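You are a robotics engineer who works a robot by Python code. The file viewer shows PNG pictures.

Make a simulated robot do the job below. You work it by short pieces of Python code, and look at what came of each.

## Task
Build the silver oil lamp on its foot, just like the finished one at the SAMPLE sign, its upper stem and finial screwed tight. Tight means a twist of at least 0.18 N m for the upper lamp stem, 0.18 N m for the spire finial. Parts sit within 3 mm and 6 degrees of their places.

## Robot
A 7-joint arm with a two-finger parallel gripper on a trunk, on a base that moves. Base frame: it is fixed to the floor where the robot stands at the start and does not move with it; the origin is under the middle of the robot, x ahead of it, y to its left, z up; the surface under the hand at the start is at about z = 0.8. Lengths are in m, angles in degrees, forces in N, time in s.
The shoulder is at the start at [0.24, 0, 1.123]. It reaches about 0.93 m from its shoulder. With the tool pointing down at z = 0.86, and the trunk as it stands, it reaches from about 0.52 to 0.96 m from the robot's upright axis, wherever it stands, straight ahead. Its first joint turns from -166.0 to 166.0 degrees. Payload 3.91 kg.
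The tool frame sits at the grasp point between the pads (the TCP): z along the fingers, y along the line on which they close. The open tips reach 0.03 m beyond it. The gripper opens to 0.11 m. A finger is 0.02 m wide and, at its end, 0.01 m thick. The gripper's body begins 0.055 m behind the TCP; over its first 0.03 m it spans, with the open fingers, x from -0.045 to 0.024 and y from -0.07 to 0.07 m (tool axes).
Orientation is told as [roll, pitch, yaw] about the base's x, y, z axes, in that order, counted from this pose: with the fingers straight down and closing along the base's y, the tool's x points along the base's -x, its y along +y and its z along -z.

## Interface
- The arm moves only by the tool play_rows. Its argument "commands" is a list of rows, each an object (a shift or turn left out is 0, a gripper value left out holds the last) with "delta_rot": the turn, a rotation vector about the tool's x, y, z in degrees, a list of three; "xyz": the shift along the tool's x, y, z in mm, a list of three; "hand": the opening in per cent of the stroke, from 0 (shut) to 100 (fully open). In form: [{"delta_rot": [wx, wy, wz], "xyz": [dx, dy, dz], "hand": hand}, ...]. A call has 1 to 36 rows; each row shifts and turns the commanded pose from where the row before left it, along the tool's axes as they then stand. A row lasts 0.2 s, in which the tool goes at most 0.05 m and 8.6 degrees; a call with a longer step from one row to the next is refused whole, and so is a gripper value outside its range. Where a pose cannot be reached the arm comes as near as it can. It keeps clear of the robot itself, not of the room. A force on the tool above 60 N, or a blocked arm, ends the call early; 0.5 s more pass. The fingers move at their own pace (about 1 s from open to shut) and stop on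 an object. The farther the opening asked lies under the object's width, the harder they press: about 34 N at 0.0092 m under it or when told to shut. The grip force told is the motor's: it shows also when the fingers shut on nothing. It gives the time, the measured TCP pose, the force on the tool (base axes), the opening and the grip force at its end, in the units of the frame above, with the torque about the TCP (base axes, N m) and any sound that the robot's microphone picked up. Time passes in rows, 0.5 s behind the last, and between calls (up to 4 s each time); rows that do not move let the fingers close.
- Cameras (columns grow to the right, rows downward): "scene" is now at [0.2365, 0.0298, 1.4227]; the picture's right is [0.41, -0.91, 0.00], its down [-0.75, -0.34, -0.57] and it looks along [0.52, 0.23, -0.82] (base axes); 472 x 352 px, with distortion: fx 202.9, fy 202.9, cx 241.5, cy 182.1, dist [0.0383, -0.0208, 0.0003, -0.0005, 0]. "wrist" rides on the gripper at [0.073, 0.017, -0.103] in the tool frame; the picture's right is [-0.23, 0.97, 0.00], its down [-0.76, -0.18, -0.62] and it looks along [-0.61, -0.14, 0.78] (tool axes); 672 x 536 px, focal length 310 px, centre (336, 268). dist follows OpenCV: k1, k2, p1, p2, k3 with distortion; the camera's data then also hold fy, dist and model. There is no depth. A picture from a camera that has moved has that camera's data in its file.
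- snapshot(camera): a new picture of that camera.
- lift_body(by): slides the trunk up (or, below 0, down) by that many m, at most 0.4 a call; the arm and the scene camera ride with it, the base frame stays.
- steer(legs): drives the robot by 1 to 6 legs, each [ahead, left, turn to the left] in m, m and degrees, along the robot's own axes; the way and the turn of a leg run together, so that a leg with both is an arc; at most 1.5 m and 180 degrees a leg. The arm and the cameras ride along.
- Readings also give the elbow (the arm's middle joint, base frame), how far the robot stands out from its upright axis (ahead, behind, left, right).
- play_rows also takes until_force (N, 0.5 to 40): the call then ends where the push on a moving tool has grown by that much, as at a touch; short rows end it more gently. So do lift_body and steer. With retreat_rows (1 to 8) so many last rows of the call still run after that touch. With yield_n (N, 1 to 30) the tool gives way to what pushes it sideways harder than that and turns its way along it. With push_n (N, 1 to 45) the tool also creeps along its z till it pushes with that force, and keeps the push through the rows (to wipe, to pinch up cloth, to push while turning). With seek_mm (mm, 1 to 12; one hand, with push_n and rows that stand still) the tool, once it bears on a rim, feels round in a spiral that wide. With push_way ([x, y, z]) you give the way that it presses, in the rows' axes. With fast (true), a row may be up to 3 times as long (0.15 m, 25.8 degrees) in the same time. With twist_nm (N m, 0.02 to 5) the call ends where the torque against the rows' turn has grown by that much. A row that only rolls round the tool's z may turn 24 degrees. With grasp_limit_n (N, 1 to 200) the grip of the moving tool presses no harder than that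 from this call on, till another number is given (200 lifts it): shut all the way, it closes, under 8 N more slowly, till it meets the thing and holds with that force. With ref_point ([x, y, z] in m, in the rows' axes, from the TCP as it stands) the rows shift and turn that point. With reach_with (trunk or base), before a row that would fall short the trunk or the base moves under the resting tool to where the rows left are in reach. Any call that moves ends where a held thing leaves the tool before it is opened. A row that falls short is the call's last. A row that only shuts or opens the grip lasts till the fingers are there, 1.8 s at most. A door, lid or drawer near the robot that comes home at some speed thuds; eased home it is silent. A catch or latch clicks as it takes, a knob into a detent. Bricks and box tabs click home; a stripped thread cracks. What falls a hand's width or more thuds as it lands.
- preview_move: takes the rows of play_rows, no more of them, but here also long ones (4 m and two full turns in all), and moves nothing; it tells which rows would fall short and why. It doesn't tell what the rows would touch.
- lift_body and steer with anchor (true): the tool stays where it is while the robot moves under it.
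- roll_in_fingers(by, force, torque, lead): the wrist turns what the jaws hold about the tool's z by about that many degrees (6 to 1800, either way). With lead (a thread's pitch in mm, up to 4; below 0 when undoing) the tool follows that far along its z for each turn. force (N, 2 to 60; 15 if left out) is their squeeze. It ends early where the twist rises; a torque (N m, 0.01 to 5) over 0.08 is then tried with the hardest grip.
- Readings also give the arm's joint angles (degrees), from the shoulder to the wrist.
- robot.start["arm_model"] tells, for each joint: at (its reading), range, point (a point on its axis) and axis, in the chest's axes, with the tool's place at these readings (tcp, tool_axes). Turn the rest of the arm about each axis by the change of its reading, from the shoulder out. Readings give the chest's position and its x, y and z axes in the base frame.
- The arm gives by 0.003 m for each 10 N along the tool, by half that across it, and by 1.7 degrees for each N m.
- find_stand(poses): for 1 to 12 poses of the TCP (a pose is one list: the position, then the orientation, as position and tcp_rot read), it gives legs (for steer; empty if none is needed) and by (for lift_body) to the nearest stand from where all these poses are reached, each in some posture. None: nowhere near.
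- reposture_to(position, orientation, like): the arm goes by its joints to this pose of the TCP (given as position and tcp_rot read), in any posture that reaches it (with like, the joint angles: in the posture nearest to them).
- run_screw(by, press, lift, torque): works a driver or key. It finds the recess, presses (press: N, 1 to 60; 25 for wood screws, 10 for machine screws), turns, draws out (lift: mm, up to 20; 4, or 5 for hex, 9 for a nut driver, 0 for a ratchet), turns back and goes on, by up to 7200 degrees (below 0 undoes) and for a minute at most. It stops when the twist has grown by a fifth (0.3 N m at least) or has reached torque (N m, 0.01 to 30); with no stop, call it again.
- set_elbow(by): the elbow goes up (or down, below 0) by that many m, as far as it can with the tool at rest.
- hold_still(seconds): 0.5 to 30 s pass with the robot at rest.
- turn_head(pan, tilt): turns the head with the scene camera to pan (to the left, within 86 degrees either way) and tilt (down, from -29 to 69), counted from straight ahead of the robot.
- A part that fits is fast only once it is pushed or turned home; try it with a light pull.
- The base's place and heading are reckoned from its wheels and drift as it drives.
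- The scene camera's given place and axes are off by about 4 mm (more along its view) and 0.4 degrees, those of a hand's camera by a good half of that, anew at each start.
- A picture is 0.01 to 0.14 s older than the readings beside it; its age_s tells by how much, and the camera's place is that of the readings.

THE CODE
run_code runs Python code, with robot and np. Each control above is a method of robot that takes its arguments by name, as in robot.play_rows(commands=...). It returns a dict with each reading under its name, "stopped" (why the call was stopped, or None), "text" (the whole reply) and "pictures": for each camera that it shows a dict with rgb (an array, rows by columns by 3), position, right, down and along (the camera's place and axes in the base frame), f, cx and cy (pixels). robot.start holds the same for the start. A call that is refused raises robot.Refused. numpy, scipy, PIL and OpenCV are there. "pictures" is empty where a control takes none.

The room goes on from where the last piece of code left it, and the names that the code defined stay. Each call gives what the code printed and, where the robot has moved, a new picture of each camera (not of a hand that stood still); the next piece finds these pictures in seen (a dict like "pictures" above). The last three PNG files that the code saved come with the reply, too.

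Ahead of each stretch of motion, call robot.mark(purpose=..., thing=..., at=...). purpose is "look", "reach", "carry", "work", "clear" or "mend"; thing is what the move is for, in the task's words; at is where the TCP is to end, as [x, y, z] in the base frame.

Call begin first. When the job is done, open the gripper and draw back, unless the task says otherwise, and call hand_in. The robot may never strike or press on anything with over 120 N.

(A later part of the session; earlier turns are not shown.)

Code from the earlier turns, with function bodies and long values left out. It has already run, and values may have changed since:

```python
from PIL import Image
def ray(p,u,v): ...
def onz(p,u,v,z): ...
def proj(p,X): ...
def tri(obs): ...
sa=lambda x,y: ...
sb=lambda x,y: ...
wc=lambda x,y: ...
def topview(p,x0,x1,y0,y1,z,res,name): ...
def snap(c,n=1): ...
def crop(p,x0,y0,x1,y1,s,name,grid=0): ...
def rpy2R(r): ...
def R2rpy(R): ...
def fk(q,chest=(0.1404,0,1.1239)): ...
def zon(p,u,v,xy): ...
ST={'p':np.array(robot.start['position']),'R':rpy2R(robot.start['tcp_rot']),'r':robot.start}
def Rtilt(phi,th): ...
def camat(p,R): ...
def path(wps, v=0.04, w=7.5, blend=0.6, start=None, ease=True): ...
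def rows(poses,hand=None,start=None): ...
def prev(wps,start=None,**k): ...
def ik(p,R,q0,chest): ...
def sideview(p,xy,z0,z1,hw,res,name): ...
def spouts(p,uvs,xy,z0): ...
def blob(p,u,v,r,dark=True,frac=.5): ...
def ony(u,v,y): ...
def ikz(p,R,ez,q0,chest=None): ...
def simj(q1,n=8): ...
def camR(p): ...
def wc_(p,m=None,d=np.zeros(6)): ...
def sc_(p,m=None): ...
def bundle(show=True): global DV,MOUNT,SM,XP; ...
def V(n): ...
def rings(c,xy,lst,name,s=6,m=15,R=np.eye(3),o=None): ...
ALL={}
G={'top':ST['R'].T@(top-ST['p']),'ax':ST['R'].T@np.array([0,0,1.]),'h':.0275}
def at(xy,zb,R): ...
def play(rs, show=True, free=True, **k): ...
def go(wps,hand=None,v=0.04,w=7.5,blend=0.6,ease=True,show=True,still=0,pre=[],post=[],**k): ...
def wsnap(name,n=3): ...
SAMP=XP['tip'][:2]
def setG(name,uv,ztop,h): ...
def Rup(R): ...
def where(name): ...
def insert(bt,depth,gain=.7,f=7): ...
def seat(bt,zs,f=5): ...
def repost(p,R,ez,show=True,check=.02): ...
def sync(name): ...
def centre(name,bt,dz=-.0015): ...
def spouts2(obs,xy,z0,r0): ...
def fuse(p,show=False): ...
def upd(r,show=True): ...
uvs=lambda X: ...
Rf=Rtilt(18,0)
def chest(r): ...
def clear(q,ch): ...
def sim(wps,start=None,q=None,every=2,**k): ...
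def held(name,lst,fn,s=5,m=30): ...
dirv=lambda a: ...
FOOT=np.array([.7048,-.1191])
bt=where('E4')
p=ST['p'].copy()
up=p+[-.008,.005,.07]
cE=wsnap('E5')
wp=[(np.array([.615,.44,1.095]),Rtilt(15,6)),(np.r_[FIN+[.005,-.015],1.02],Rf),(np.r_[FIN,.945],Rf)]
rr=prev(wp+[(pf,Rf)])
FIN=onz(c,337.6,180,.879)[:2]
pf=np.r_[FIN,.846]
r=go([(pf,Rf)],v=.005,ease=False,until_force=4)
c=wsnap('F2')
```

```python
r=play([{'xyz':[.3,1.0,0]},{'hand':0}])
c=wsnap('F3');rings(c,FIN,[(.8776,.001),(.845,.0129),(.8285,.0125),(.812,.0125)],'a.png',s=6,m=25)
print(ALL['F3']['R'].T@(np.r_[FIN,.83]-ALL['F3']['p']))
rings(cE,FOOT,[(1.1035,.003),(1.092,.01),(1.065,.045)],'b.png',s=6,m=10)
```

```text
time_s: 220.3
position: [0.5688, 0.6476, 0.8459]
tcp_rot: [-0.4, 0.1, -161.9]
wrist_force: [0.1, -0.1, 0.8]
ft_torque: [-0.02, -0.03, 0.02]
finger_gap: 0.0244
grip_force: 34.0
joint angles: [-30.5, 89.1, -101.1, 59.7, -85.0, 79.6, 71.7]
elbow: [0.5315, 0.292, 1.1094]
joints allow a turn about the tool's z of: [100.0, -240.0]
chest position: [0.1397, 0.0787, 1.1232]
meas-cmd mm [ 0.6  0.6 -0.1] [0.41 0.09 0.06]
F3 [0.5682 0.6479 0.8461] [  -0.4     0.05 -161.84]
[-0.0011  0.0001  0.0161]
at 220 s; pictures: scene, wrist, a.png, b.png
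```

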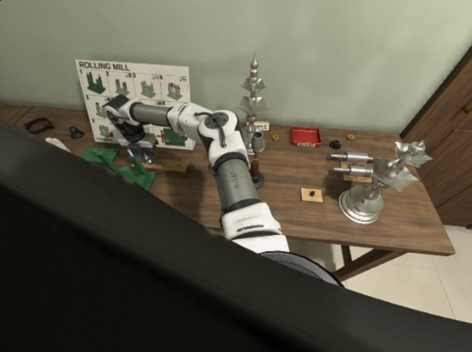

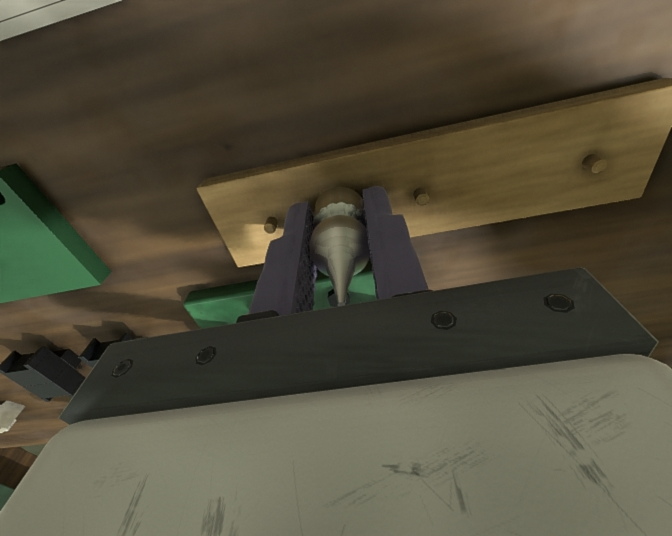

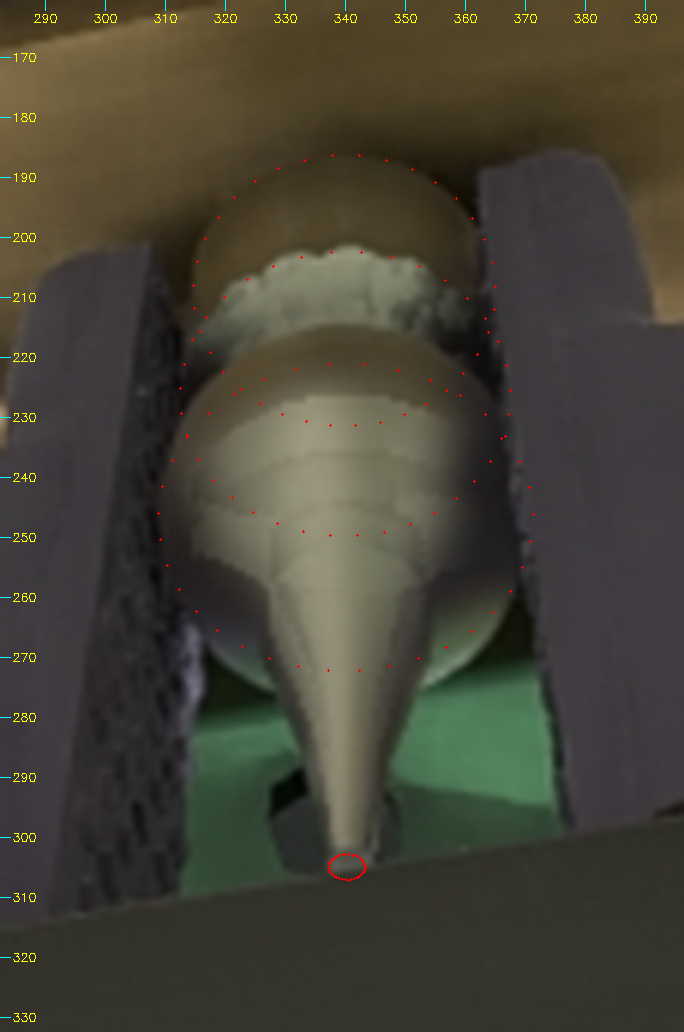

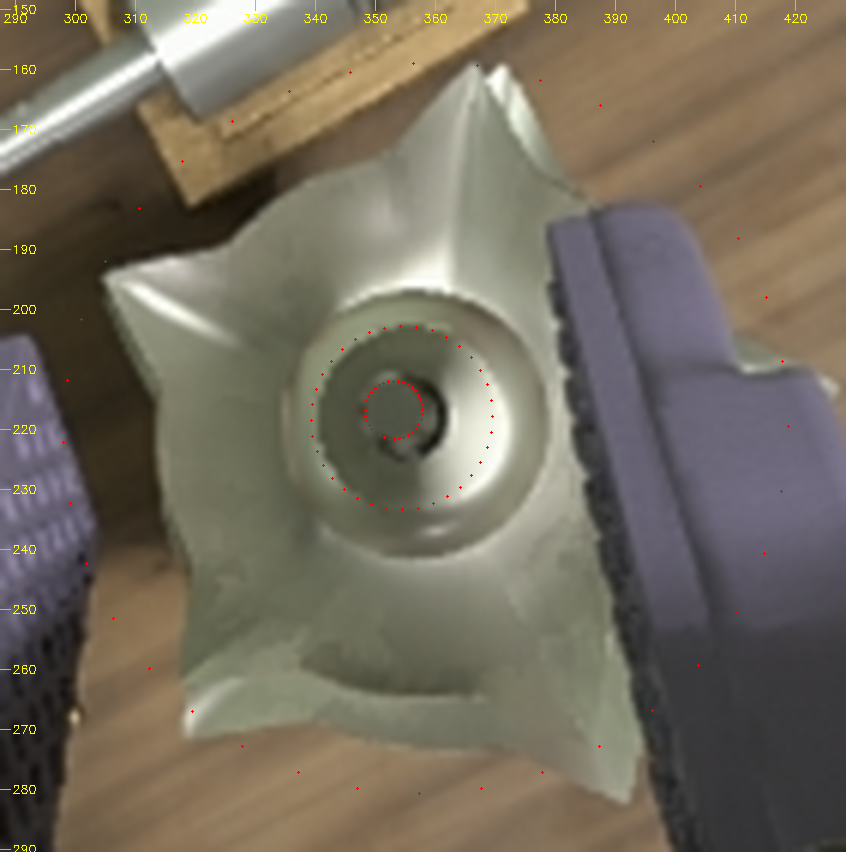

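```python
v=ALL['F3'];G.update(top=v['R'].T@(np.r_[FIN+[0,.0002],.8776]-v['p']),ax=v['R'].T@np.array([0,0,1.]),h=.0656);print(G)
Rp=Rtilt(170,0)
robot.mark(purpose='carry',thing='spire finial',at=at(FOOT,1.098,Rp).tolist())
p=ST['p'].copy()
wp=[(p+[0,0,.06],None),(p+[.003,-.005,.15],None),(np.array([.58,.57,1.07]),Rtilt(30,0)),(np.array([.60,.40,1.125]),Rtilt(68,0)),(np.array([.63,.17,1.15]),Rtilt(116,0)),(at(FOOT+[-.002,.012],1.13,Rp),Rp),(at(FOOT,1.111,Rp),Rp)]
sim(wp);rr=prev(wp)
if 'every row is in reach' in rr['text']:
    r=go(wp,still=2,v=.037)
    c=wsnap('F4');bt=where('F4')
    held('F4',[(0,.001),(-.0326,.0129),(-.049,.0125),(-.0656,.0125)],'a.png')
    rings(c,FOOT,[(1.0655,.045),(1.081,.0152)],'b.png',s=5,m=10)
```

```text
{'top': array([-0.001 , -0.0004, -0.0315]), 'ax': array([ 0.0008, -0.007 , -1.    ]), 'h': 0.0656, 'uv': (338.0317573547363, 224.97231101989746)}
0 [0.568 0.647 0.86 ] [ -30.   90. -101.   60.  -84.   81.   72.] e0.0 elb [0.53 0.29 1.12] {'rod': 0.38, 'torch': 0.088, 'sample': 0.196, 'post': 0.018, 'dish': 0.342, 'stem': 0.343}
2 [0.569 0.646 0.933] [-29.  96. -97.  61. -81.  86.  72.] e0.0 elb [0.53 0.29 1.16] {'rod': 0.378, 'torch': 0.111, 'sample': 0.194, 'post': 0.046, 'dish': 0.35, 'stem': 0.344}
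4 [0.572 0.631 1.005] [-27. 101. -94.  63. -78.  92.  70.] e0.0 elb [0.54 0.27 1.19] {'rod': 0.368, 'torch': 0.136, 'sample': 0.192, 'post': 0.057, 'dish': 0.353, 'stem': 0.339}
6 [0.579 0.578 1.059] [-18. 106. -89.  73. -75.  95.  63.] e0.0 elb [0.56 0.22 1.22] {'rod': 0.323, 'torch': 0.155, 'sample': 0.182, 'post': 0.086, 'dish': 0.323, 'stem': 0.299}
8 [0.586 0.516 1.087] [ -8. 107. -84.  84. -73.  98.  51.] e0.0 elb [0.57 0.16 1.23] {'rod': 0.27, 'torch': 0.17, 'sample': 0.178, 'post': 0.131, 'dish': 0.285, 'stem': 0.252}
10 [0.594 0.451 1.109] [  3. 108. -78.  93. -72. 100.  37.] e0.0 elb [0.58 0.1  1.24] {'rod': 0.219, 'torch': 0.168, 'sample': 0.153, 'post': 0.19, 'dish': 0.249, 'stem': 0.206}
12 [0.602 0.385 1.126] [ 13. 106. -72. 100. -70. 104.  21.] e0.0 elb [0.58 0.04 1.23] {'rod': 0.175, 'torch': 0.123, 'sample': 0.129, 'post': 0.256, 'dish': 0.218, 'stem': 0.168}
14 [0.611 0.316 1.134] [ 22. 103. -67. 106. -70. 108.   4.] e0.0 elb [ 0.57 -0.02  1.22] {'rod': 0.136, 'torch': 0.087, 'sample': 0.119, 'post': 0.325, 'dish': 0.188, 'stem': 0.133}
16 [0.62  0.247 1.142] [ 31. 100. -62. 110. -70. 112. -15.] e0.0 elb [ 0.56 -0.08  1.2 ] {'rod': 0.117, 'torch': 0.083, 'sample': 0.13, 'post': 0.394, 'dish': 0.167, 'stem': 0.112}
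18 [0.63  0.177 1.149] [ 41.  98. -59. 111. -70. 115. -37.] e0.0 elb [ 0.53 -0.13  1.19] {'rod': 0.134, 'torch': 0.099, 'sample': 0.158, 'post': 0.447, 'dish': 0.17, 'stem': 0.122}
20 [0.647 0.104 1.153] [ 51.  99. -59. 110. -70. 115. -63.] e0.0 elb [ 0.49 -0.18  1.2 ] {'rod': 0.16, 'torch': 0.142, 'sample': 0.195, 'post': 0.512, 'dish': 0.199, 'stem': 0.155}
22 [0.666 0.029 1.157] [ 59. 100. -61. 105. -71. 115. -90.] e0.0 elb [ 0.45 -0.21  1.2 ] {'rod': 0.125, 'torch': 0.2, 'sample': 0.244, 'post': 0.585, 'dish': 0.151, 'stem': 0.104}
24 [ 0.686 -0.045  1.161] [  65.  101.  -62.   99.  -74.  115. -118.] e0.0 elb [ 0.42 -0.23  1.21] {'rod': 0.052, 'torch': 0.265, 'sample': 0.3, 'post': 0.664, 'dish': 0.137, 'stem': 0.063}
26 [ 0.702 -0.11   1.154] [  68.  100.  -64.   92.  -78.  115. -141.] e0.0 elb [ 0.4  -0.23  1.2 ] {'rod': 0.018, 'torch': 0.323, 'sample': 0.352, 'post': 0.726, 'dish': 0.13, 'stem': 0.055}
27 [ 0.704 -0.119  1.145] [  68.   99.  -65.   91.  -79.  115. -143.] e0.0 elb [ 0.4  -0.24  1.19] {'rod': 0.009, 'torch': 0.329, 'sample': 0.358, 'post': 0.731, 'dish': 0.121, 'stem': 0.046}
28 every row is in reach
time_s: 226.6
position: [0.7026, -0.1189, 1.1448]
tcp_rot: [-0.1, 0.2, -10.2]
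wrist_force: [0.0, -0.1, -1.1]
mean force: [0.5, -0.1, -0.75]
ft_torque: [-0.01, 0.0, -0.03]
finger_gap: 0.0244
grip_force: 34.3
joint angles: [72.1, 108.0, -73.3, 91.6, -70.8, 105.6, -145.0]
elbow: [0.3745, -0.2318, 1.2415]
joints allow a turn about the tool's z of: [90.0, -30.0]
chest position: [0.141, 0.0792, 1.1224]
meas-cmd mm [-1.6 -0.2 -0.4] [-0.08  0.24 -0.21]
F4 [ 0.7019 -0.1192  1.145 ] [ -0.13   0.25 -10.2 ]
bottom [ 0.7028 -0.1194  1.1108] err mm [-2.  -0.3] axis [ 0.0026 -0.0052  1.    ]
at 227 s; pictures: scene, wrist, a.png, b.png
```

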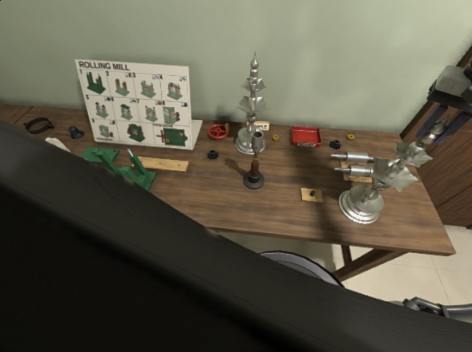

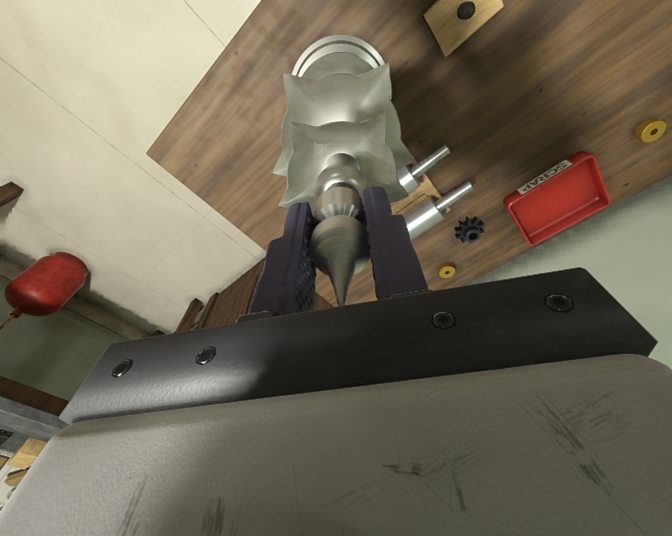

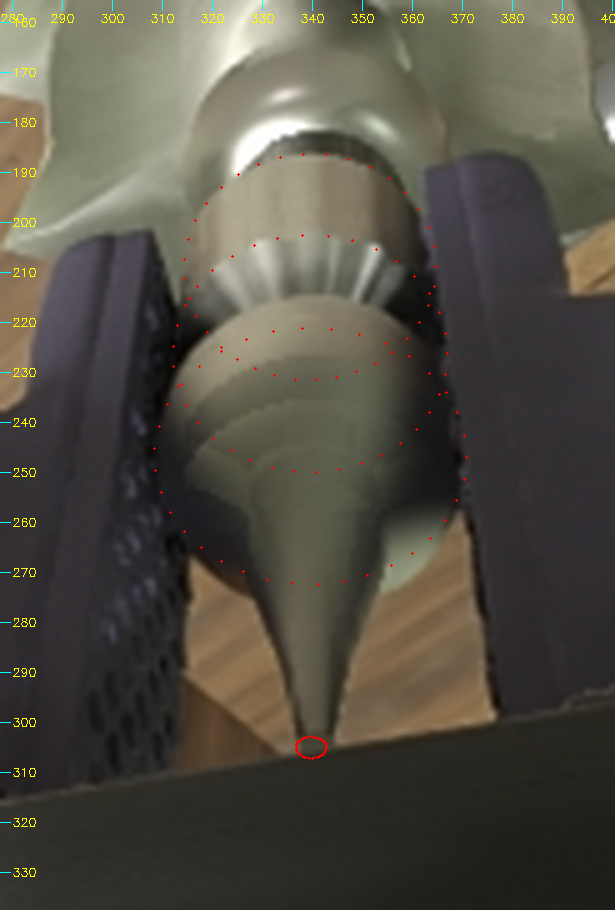

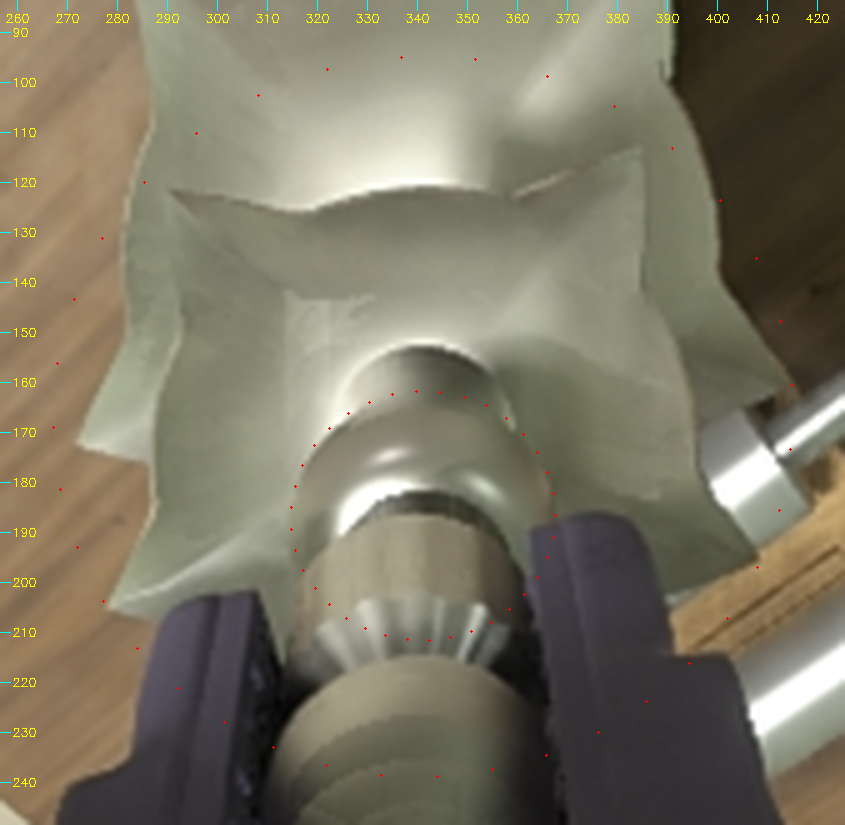

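```python
print(spouts2([(c,u) for u in[(290,121),(385,112.5),(277.7,205),(408.5,195.3)]],FOOT,1.0655,.045))
e=onz(c,341.3,181.5,1.092);d=(c['position']-e)[:2];d/=np.linalg.norm(d);print('bead centre',e[:2]-.01*d)
print('E5 stud',onz(cE,353.3,216.5,1.1035),'bead',onz(cE,355.7,218.2,1.092),spouts2([(cE,u) for u in[(366.7,158.5),(304.2,194),(317.7,272),(392.5,282.5)]],FOOT,1.0655,.045))
```

```text
(np.float64(53.1), array([ 0.0439,  1.0677,  0.7054, -0.1191]), np.float64(0.69))
bead centre [ 0.7062 -0.1194]
E5 stud [ 0.705  -0.1192  1.1035] bead [ 0.7047 -0.1199  1.092 ] (np.float64(54.2), array([ 0.0465,  1.0747,  0.7015, -0.1216]), np.float64(16.45))
at 227 s; pictures: none, as the robot has not moved
```

```python
FOOT=np.array([.7054,-.1190])
c,bt=centre('F5',bt,dz=-.003)
rings(c,FOOT,[(1.0655,.045),(1.092,.01)],'b.png',s=5,m=10)
if np.linalg.norm(bt[:2]-FOOT)<.0014:
    p=ST['p'].copy();d=np.r_[(FOOT-bt[:2])*.6,0]
    r=play(rows([(p+d+[0,0,-z],ST['R']) for z in(.002,.004,.006,.008,.01,.012,.014)]),until_force=3)
    c=wsnap('F6');bt=where('F6')
    held('F6',[(0,.001),(-.0326,.0129),(-.049,.0125),(-.0656,.0125)],'a.png')
```

```text
F5 [ 0.7043 -0.1179  1.1425] [ -0.18   0.29 -10.14]
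bottom [ 0.7052 -0.1181  1.1084] err mm [-0.2  0.9] axis [ 0.0035 -0.0046  1.    ]
time_s: 228.8
position: [0.7049, -0.12, 1.1331]
tcp_rot: [0.0, 0.2, -10.2]
wrist_force: [-1.3, 0.9, -3.0]
ft_torque: [0.04, -0.03, 0.06]
finger_gap: 0.0244
grip_force: 34.3
joint angles: [71.9, 107.1, -74.1, 92.2, -71.6, 104.8, -144.8]
elbow: [0.3775, -0.2323, 1.2361]
joints allow a turn about the tool's z of: [100.0, -30.0]
chest position: [0.141, 0.0792, 1.1224]
stopped in row 5: the force on the tool changed by as much as was asked; the commanded pose now lies on the row's line, as far along as the tool got
meas-cmd mm [-0.7 -0.2  5. ] [ 0.04  0.11 -0.04]
F6 [ 0.7047 -0.119   1.1333] [ -0.07   0.3  -10.14]
bottom [ 0.7056 -0.1191  1.0992] err mm [ 0.2 -0.1] axis [ 0.0033 -0.0065  1.    ]
at 229 s; pictures: scene, wrist, b.png, a.png
```

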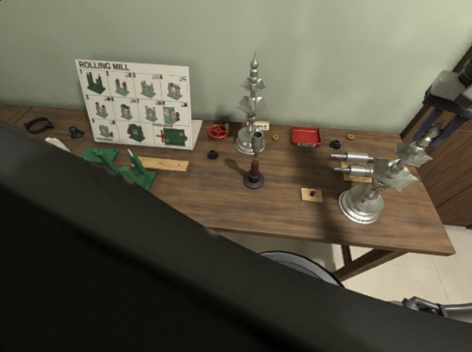

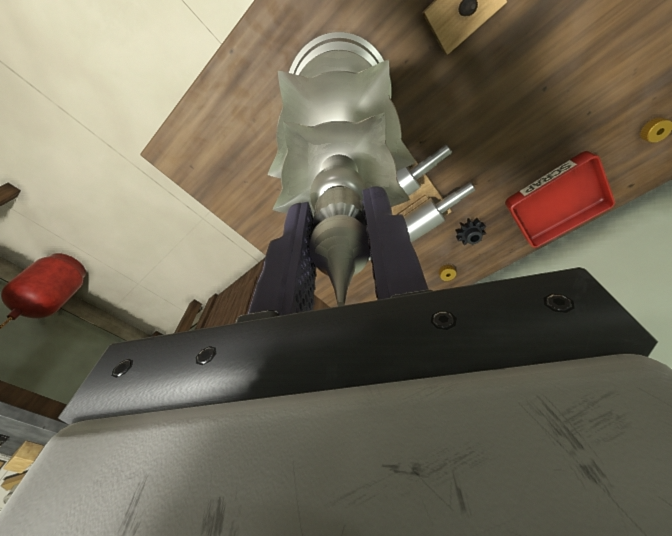

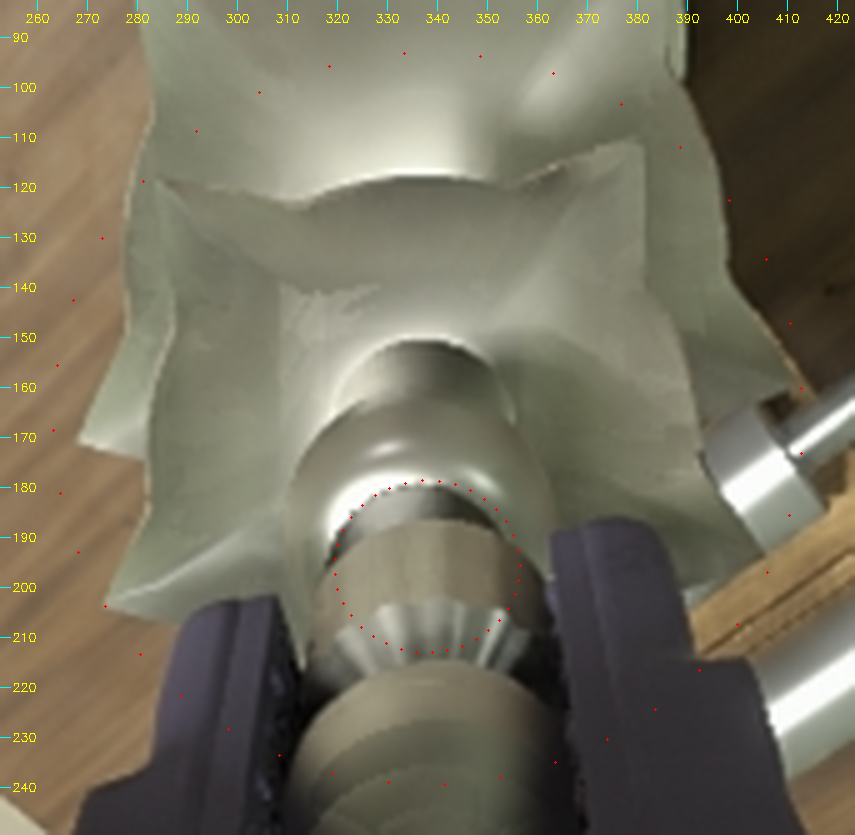

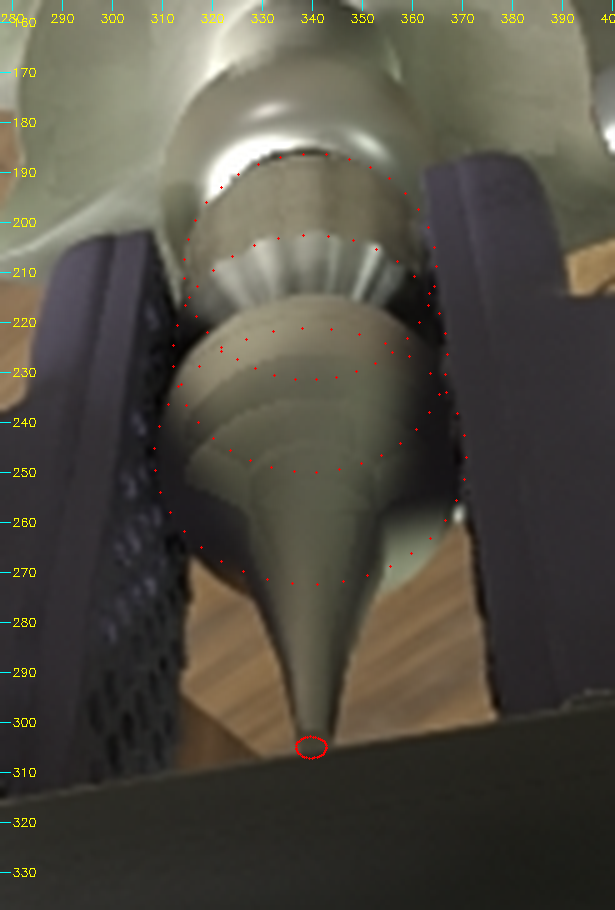

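```python
robot.mark(purpose='work',thing='spire finial',at=[.705,-.119,1.126])
ang=[8,14]+[20]*8
rr=robot.preview_move(commands=[{'delta_rot':[0,0,a]} for a in ang]);print(rr['text'])
if 'every row is in reach' not in rr['text']:ang=[8,12]+[20]*4
r=play([{'delta_rot':[0,0,a]} for a in ang],push_n=5,twist_nm=.15,ref_point=[-.001,0,0])
c=wsnap('F7');bt=where('F7')
held('F7',[(0,.001),(-.0326,.0129),(-.049,.0125),(-.0656,.0125)],'a.png')
```

```text
every row is in reach
time_s: 231.6
position: [0.7059, -0.1199, 1.1313]
tcp_rot: [0.0, 0.0, 168.1]
wrist_force: [-3.5, 1.3, 2.8]
ft_torque: [0.02, 0.02, 0.02]
finger_gap: 0.0244
grip_force: 33.8
joint angles: [74.3, 119.6, -85.9, 92.0, -60.1, 92.6, 31.5]
elbow: [0.3564, -0.2125, 1.3052]
joints allow a turn about the tool's z of: [0.0, -210.0]
chest position: [0.1398, 0.0794, 1.1228]
meas-cmd mm [ 1.2 -0.8 -1.8] [ 0.08 -0.22  0.18]
F7 [ 0.7061 -0.1198  1.1318] [ -0.09  -0.05 168.04]
bottom [ 0.705  -0.1196  1.0977] err mm [-0.4 -0.6] axis [0.0028 0.005  1.    ]
at 232 s; pictures: scene, wrist, a.png
```

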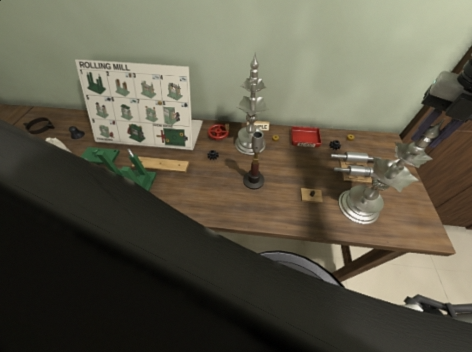

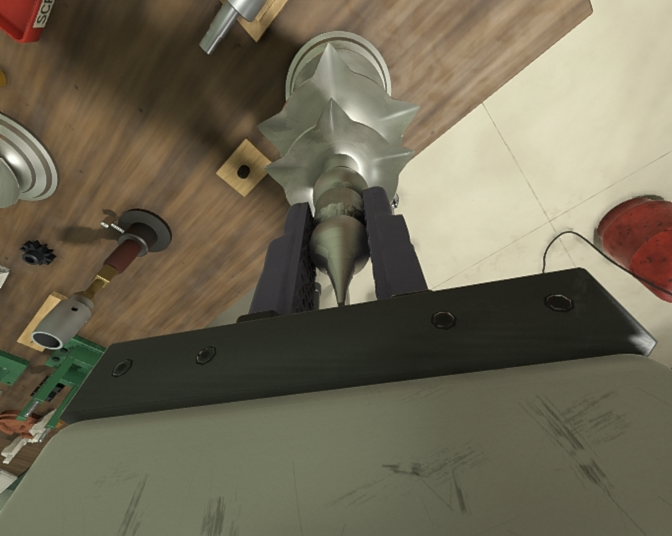

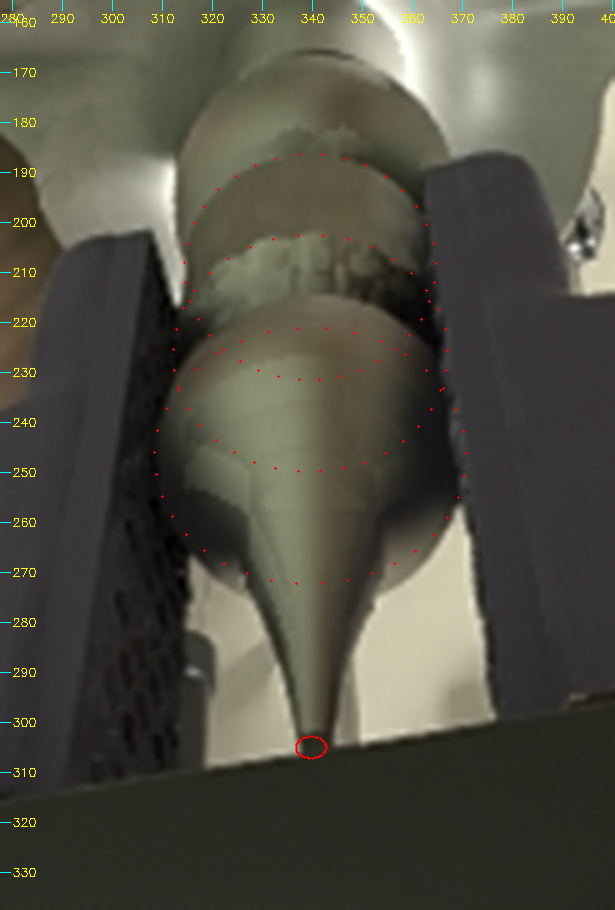

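```python
sh=ST['R'].T@np.array([-1.6,.6,1.0])
rs=[{'hand':32},{'xyz':sh.tolist(),'delta_rot':[0,0,-8]}]+[{'delta_rot':[0,0,-a]} for a in[18,23,23,23,23,23,20,12]]
r=play(rs)
c=wsnap('F8');rings(c,FOOT,[(1.0977+.0656,.001),(1.0977+.033,.0129),(1.0977+.0166,.0125),(1.0977,.0125)],'a.png',s=6,m=25)
print(ALL['F8']['R'].T@(np.r_[FOOT,1.11]-ALL['F8']['p']))
```

```text
time_s: 234.9
position: [0.7066, -0.1198, 1.1318]
tcp_rot: [-0.2, 0.4, -19.0]
wrist_force: [-0.5, 0.9, -0.7]
ft_torque: [-0.02, 0.03, 0.01]
finger_gap: 0.0355
grip_force: 0.0
joint angles: [71.3, 105.6, -73.0, 92.0, -73.1, 106.1, -135.6]
elbow: [0.3798, -0.2374, 1.2285]
joints allow a turn about the tool's z of: [110.0, -30.0]
chest position: [0.1392, 0.0789, 1.1225]
meas-cmd mm [ 1.4 -0.1 -0.5] [-0.14  0.32 -0.02]
F8 [ 0.7056 -0.1196  1.1321] [ -0.18   0.3  -18.98]
[0.0003 0.0006 0.0221]
at 235 s; pictures: scene, wrist, a.png
```

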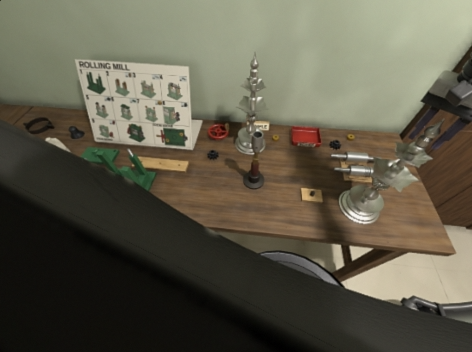

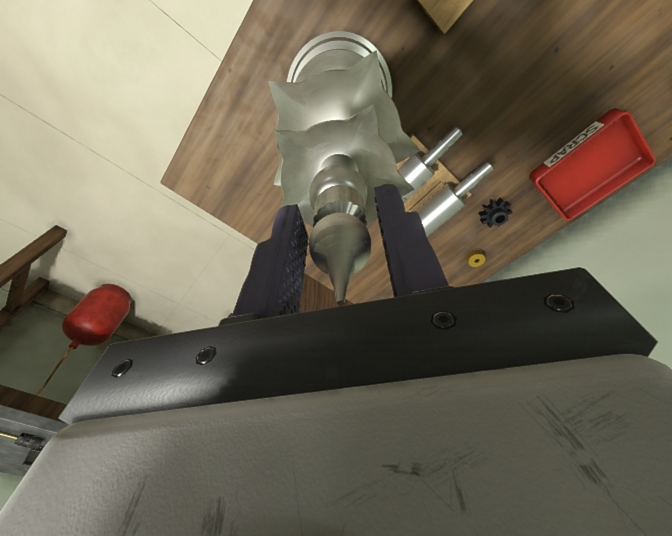

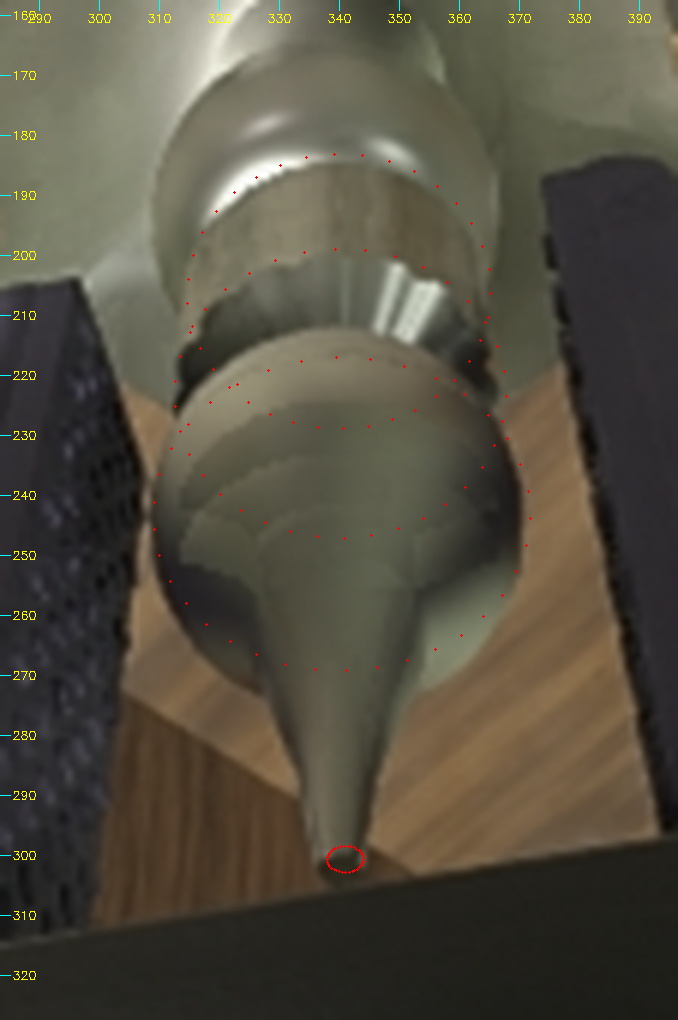

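```python
r=upd(robot.roll_in_fingers(by=1800,force=18,torque=.27,lead=1.25))
c=wsnap('F9');z0=1.0925
rings(c,FOOT,[(z0+.0656,.001),(z0+.033,.0129),(z0+.0166,.0125),(z0,.0125)],'a.png',s=6,m=25)
crop(c,240,20,440,260,5,'b.png',10);
```

```text
time_s: 293.4
position: [0.7054, -0.1191, 1.1287]
tcp_rot: [0.4, 0.7, -119.0]
wrist_force: [0.6, 0.5, 0.8]
mean force: [-0.12, -0.01, -0.63]
ft_torque: [-0.01, -0.04, 0.02]
finger_gap: 0.0383
grip_force: 0.2
joint angles: [71.9, 104.3, -72.0, 93.0, -74.0, 105.8, -35.1]
elbow: [0.3788, -0.2374, 1.2213]
chest position: [0.1392, 0.0787, 1.1229]
fingers rolled: 761.0
strokes: 13
F9 [ 0.7047 -0.1198  1.1291] [   0.37    0.77 -119.08]
at 293 s; pictures: scene, wrist, a.png, b.png
```

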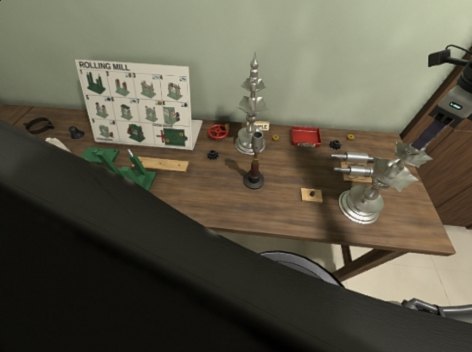

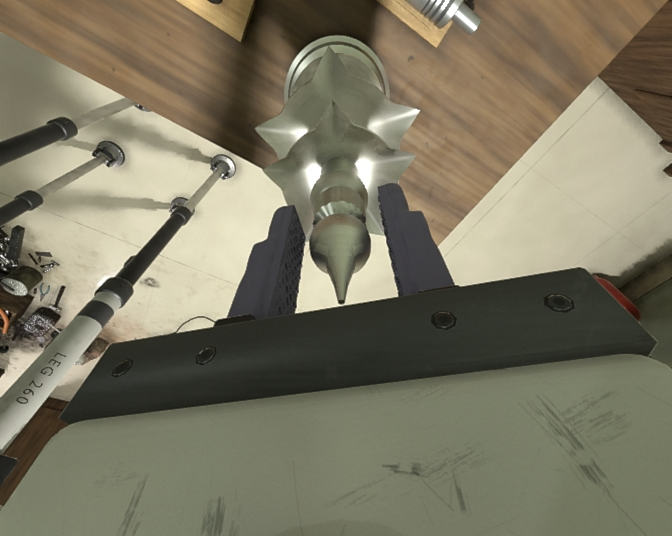

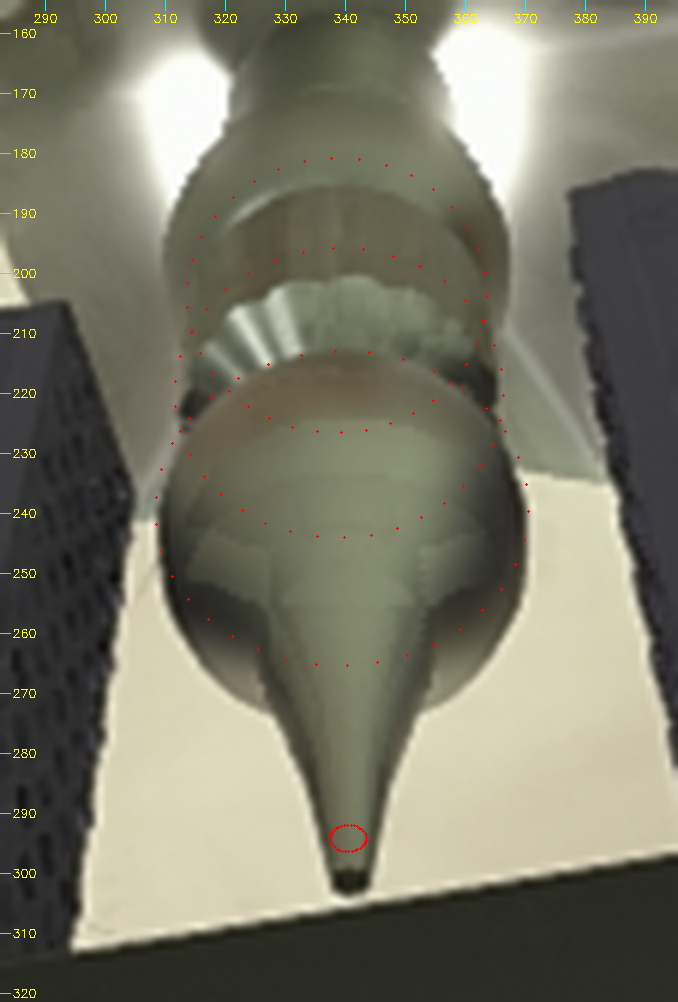

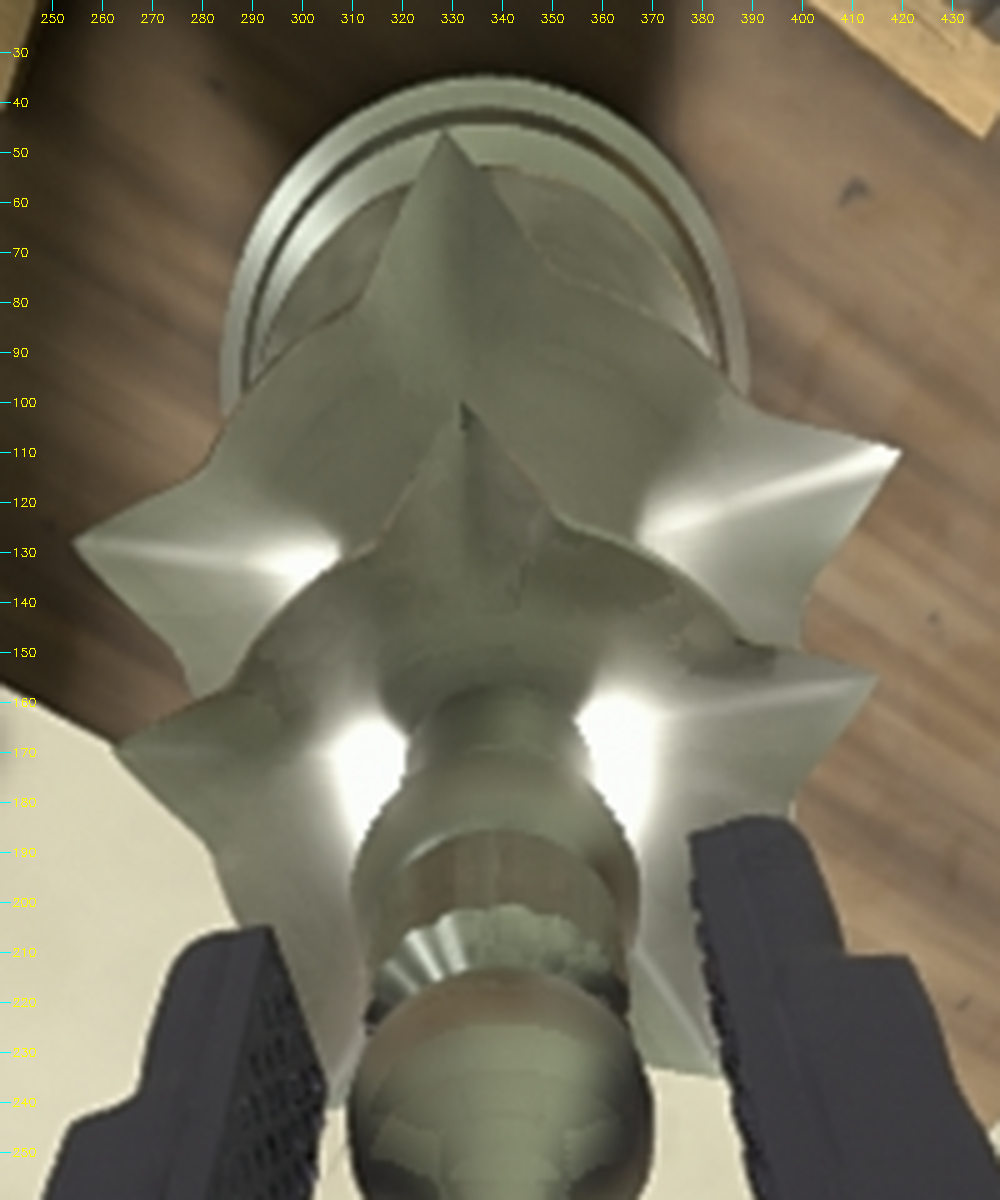

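```python
r=upd(robot.roll_in_fingers(by=1400,force=18,torque=.27,lead=1.25))
c=wsnap('F10');z0=1.0925
rings(c,FOOT,[(z0+.0656,.001),(z0+.033,.0129),(z0+.0166,.0125),(z0,.0125)],'a.png',s=6,m=25)
crop(c,240,20,440,260,5,'b.png',10);
```

```text
time_s: 329.0
position: [0.7055, -0.1196, 1.1286]
tcp_rot: [0.1, 0.3, -36.1]
wrist_force: [-0.5, -0.4, 0.5]
mean force: [0.02, -0.09, 0.09]
ft_torque: [0.0, 0.01, 0.02]
finger_gap: 0.0392
grip_force: 0.1
joint angles: [69.1, 98.2, -66.7, 92.6, -79.7, 112.7, -116.5]
elbow: [0.3953, -0.2384, 1.1895]
chest position: [0.1396, 0.0789, 1.124]
fingers rolled: 511.0
strokes: 7
stopped: the twist at the wrist rose to the torque asked for
F10 [ 0.7052 -0.1197  1.1283] [  0.09   0.31 -36.13]
at 329 s; pictures: scene, wrist, a.png, b.png
```

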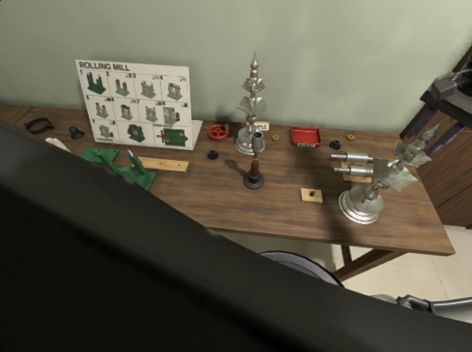

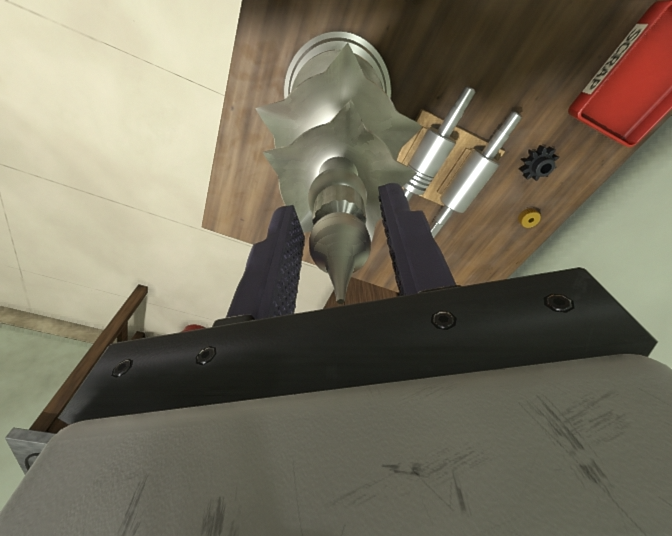

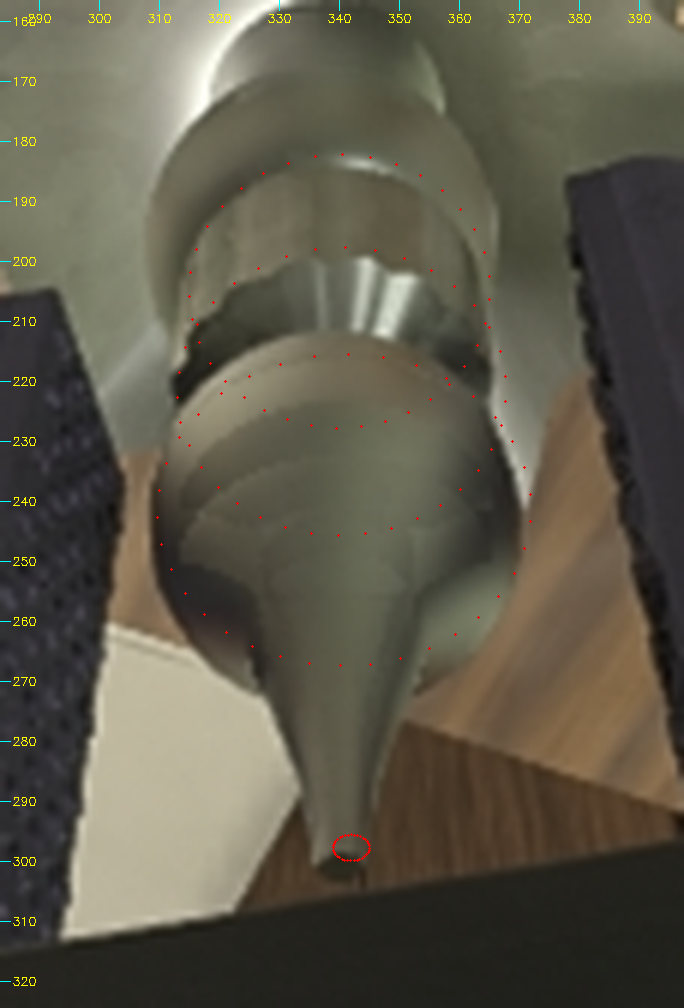

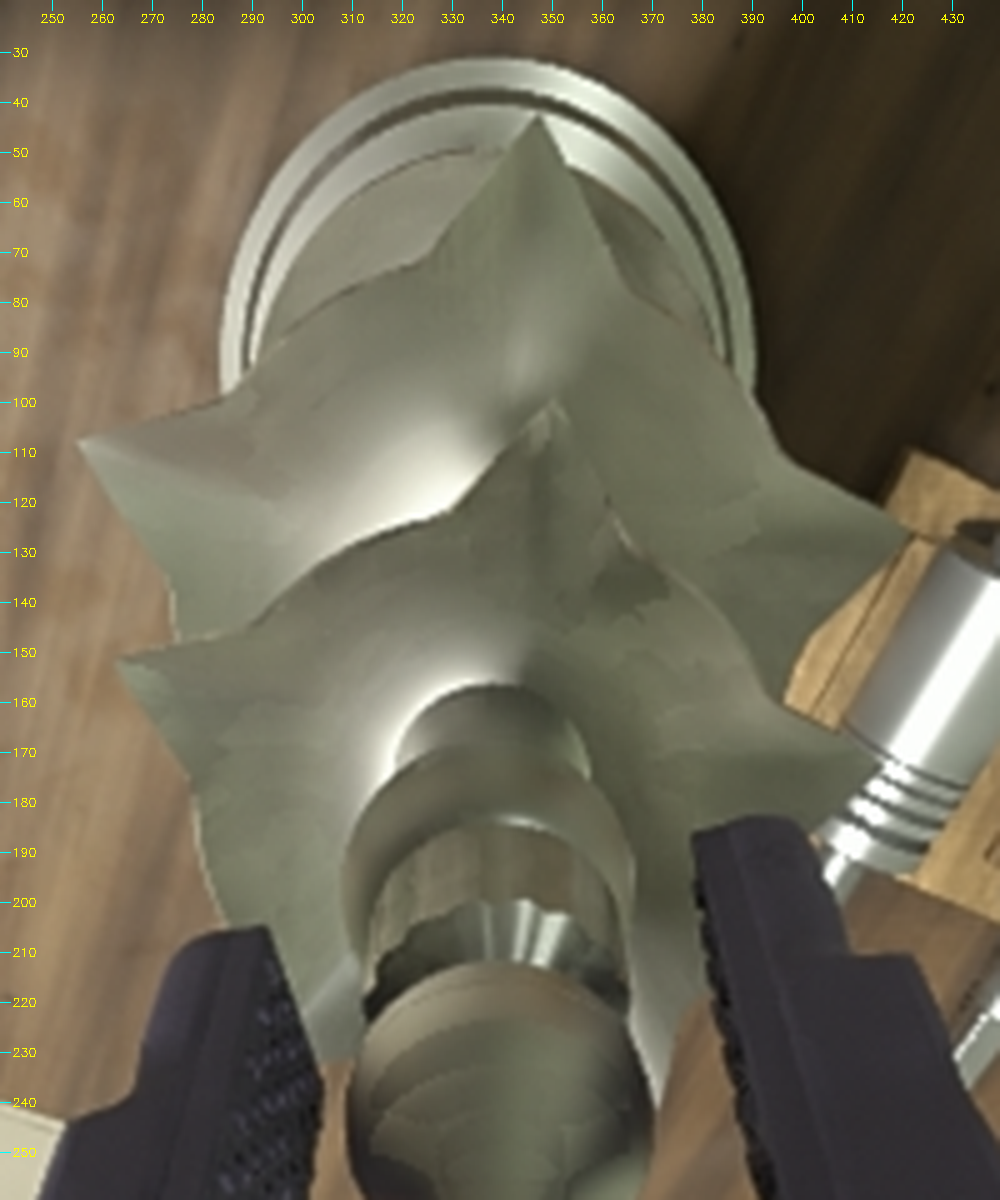

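```python
print('big',spouts2([(c,u) for u in[(347.3,42),(255,107.7),(421,127.5)]],FOOT,.9915,.0634))
print('small',spouts2([(c,u) for u in[(350,99.5),(262.3,151.5),(415.3,172.5)]],FOOT,1.0655,.045))
p=ST['p'].copy();x=ST['R'][:,0];end=p+x*.13+[0,0,.035]
wp=[(p+x*.035+[0,0,.015],None),(end,Rtilt(144,-30))]
sim(wp);rr=prev(wp)
if 'every row is in reach' in rr['text']:
    robot.mark(purpose='clear',thing='oil lamp',at=end.tolist())
    r=go(wp,hand=100,v=.03)
    c=wsnap('Z1',4)
    A=sideview(c,FOOT,.76,1.18,.075,.00033,None);B_=sideview(V('W1'),SAMP,.76,1.18,.075,.00033,None)
    Image.fromarray(np.hstack([A,B_])).save('a.png')
    SZ=snap('scene',4);crop(SZ,0,40,472,260,3,'b.png')
```

```text
big (np.float64(52.6), array([ 0.0629,  0.9931,  0.7045, -0.1204]), np.float64(1.17))
small (np.float64(50.9), array([ 0.044 ,  1.0663,  0.7047, -0.1204]), np.float64(0.89))
0 [ 0.695 -0.113  1.133] [  70.   98.  -66.   95.  -79.  113. -115.] e0.0 elb [ 0.39 -0.24  1.19] {'rod': -0.0, 'torch': 0.325, 'sample': 0.36, 'post': 0.706, 'dish': 0.109, 'stem': 0.034}
2 [ 0.656 -0.084  1.149] [  75.   99.  -61.  108.  -79.  111. -107.] e0.0 elb [ 0.36 -0.25  1.2 ] {'rod': 0.047, 'torch': 0.3, 'sample': 0.344, 'post': 0.666, 'dish': 0.125, 'stem': 0.052}
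4 [ 0.621 -0.058  1.158] [ 79. 100. -57. 124. -84. 108. -99.] e0.0 elb [ 0.33 -0.26  1.21] {'rod': 0.086, 'torch': 0.283, 'sample': 0.335, 'post': 0.621, 'dish': 0.14, 'stem': 0.077}
6 [ 0.6   -0.043  1.164] [ 81. 102. -54. 132. -88. 108. -94.] e0.0 elb [ 0.32 -0.26  1.22] {'rod': 0.111, 'torch': 0.275, 'sample': 0.333, 'post': 0.596, 'dish': 0.153, 'stem': 0.097}
7 every row is in reach
time_s: 330.8
position: [0.6001, -0.0423, 1.164]
tcp_rot: [0.1, -30.2, -36.2]
wrist_force: [0.5, -0.5, 0.2]
ft_torque: [-0.02, -0.02, 0.0]
finger_gap: 0.1094
grip_force: 0.0
joint angles: [87.4, 110.6, -57.1, 132.0, -83.0, 96.8, -94.4]
elbow: [0.2858, -0.2497, 1.27]
joints allow a turn about the tool's z of: [30.0, -70.0]
chest position: [0.1406, 0.0802, 1.1245]
meas-cmd mm [0.3 0.9 0.2] [-0.05 -0.22 -0.13]
Z1 [ 0.6002 -0.0423  1.1639] [  0.12 -30.17 -36.16]
at 331 s; pictures: scene, wrist, a.png, b.png
```

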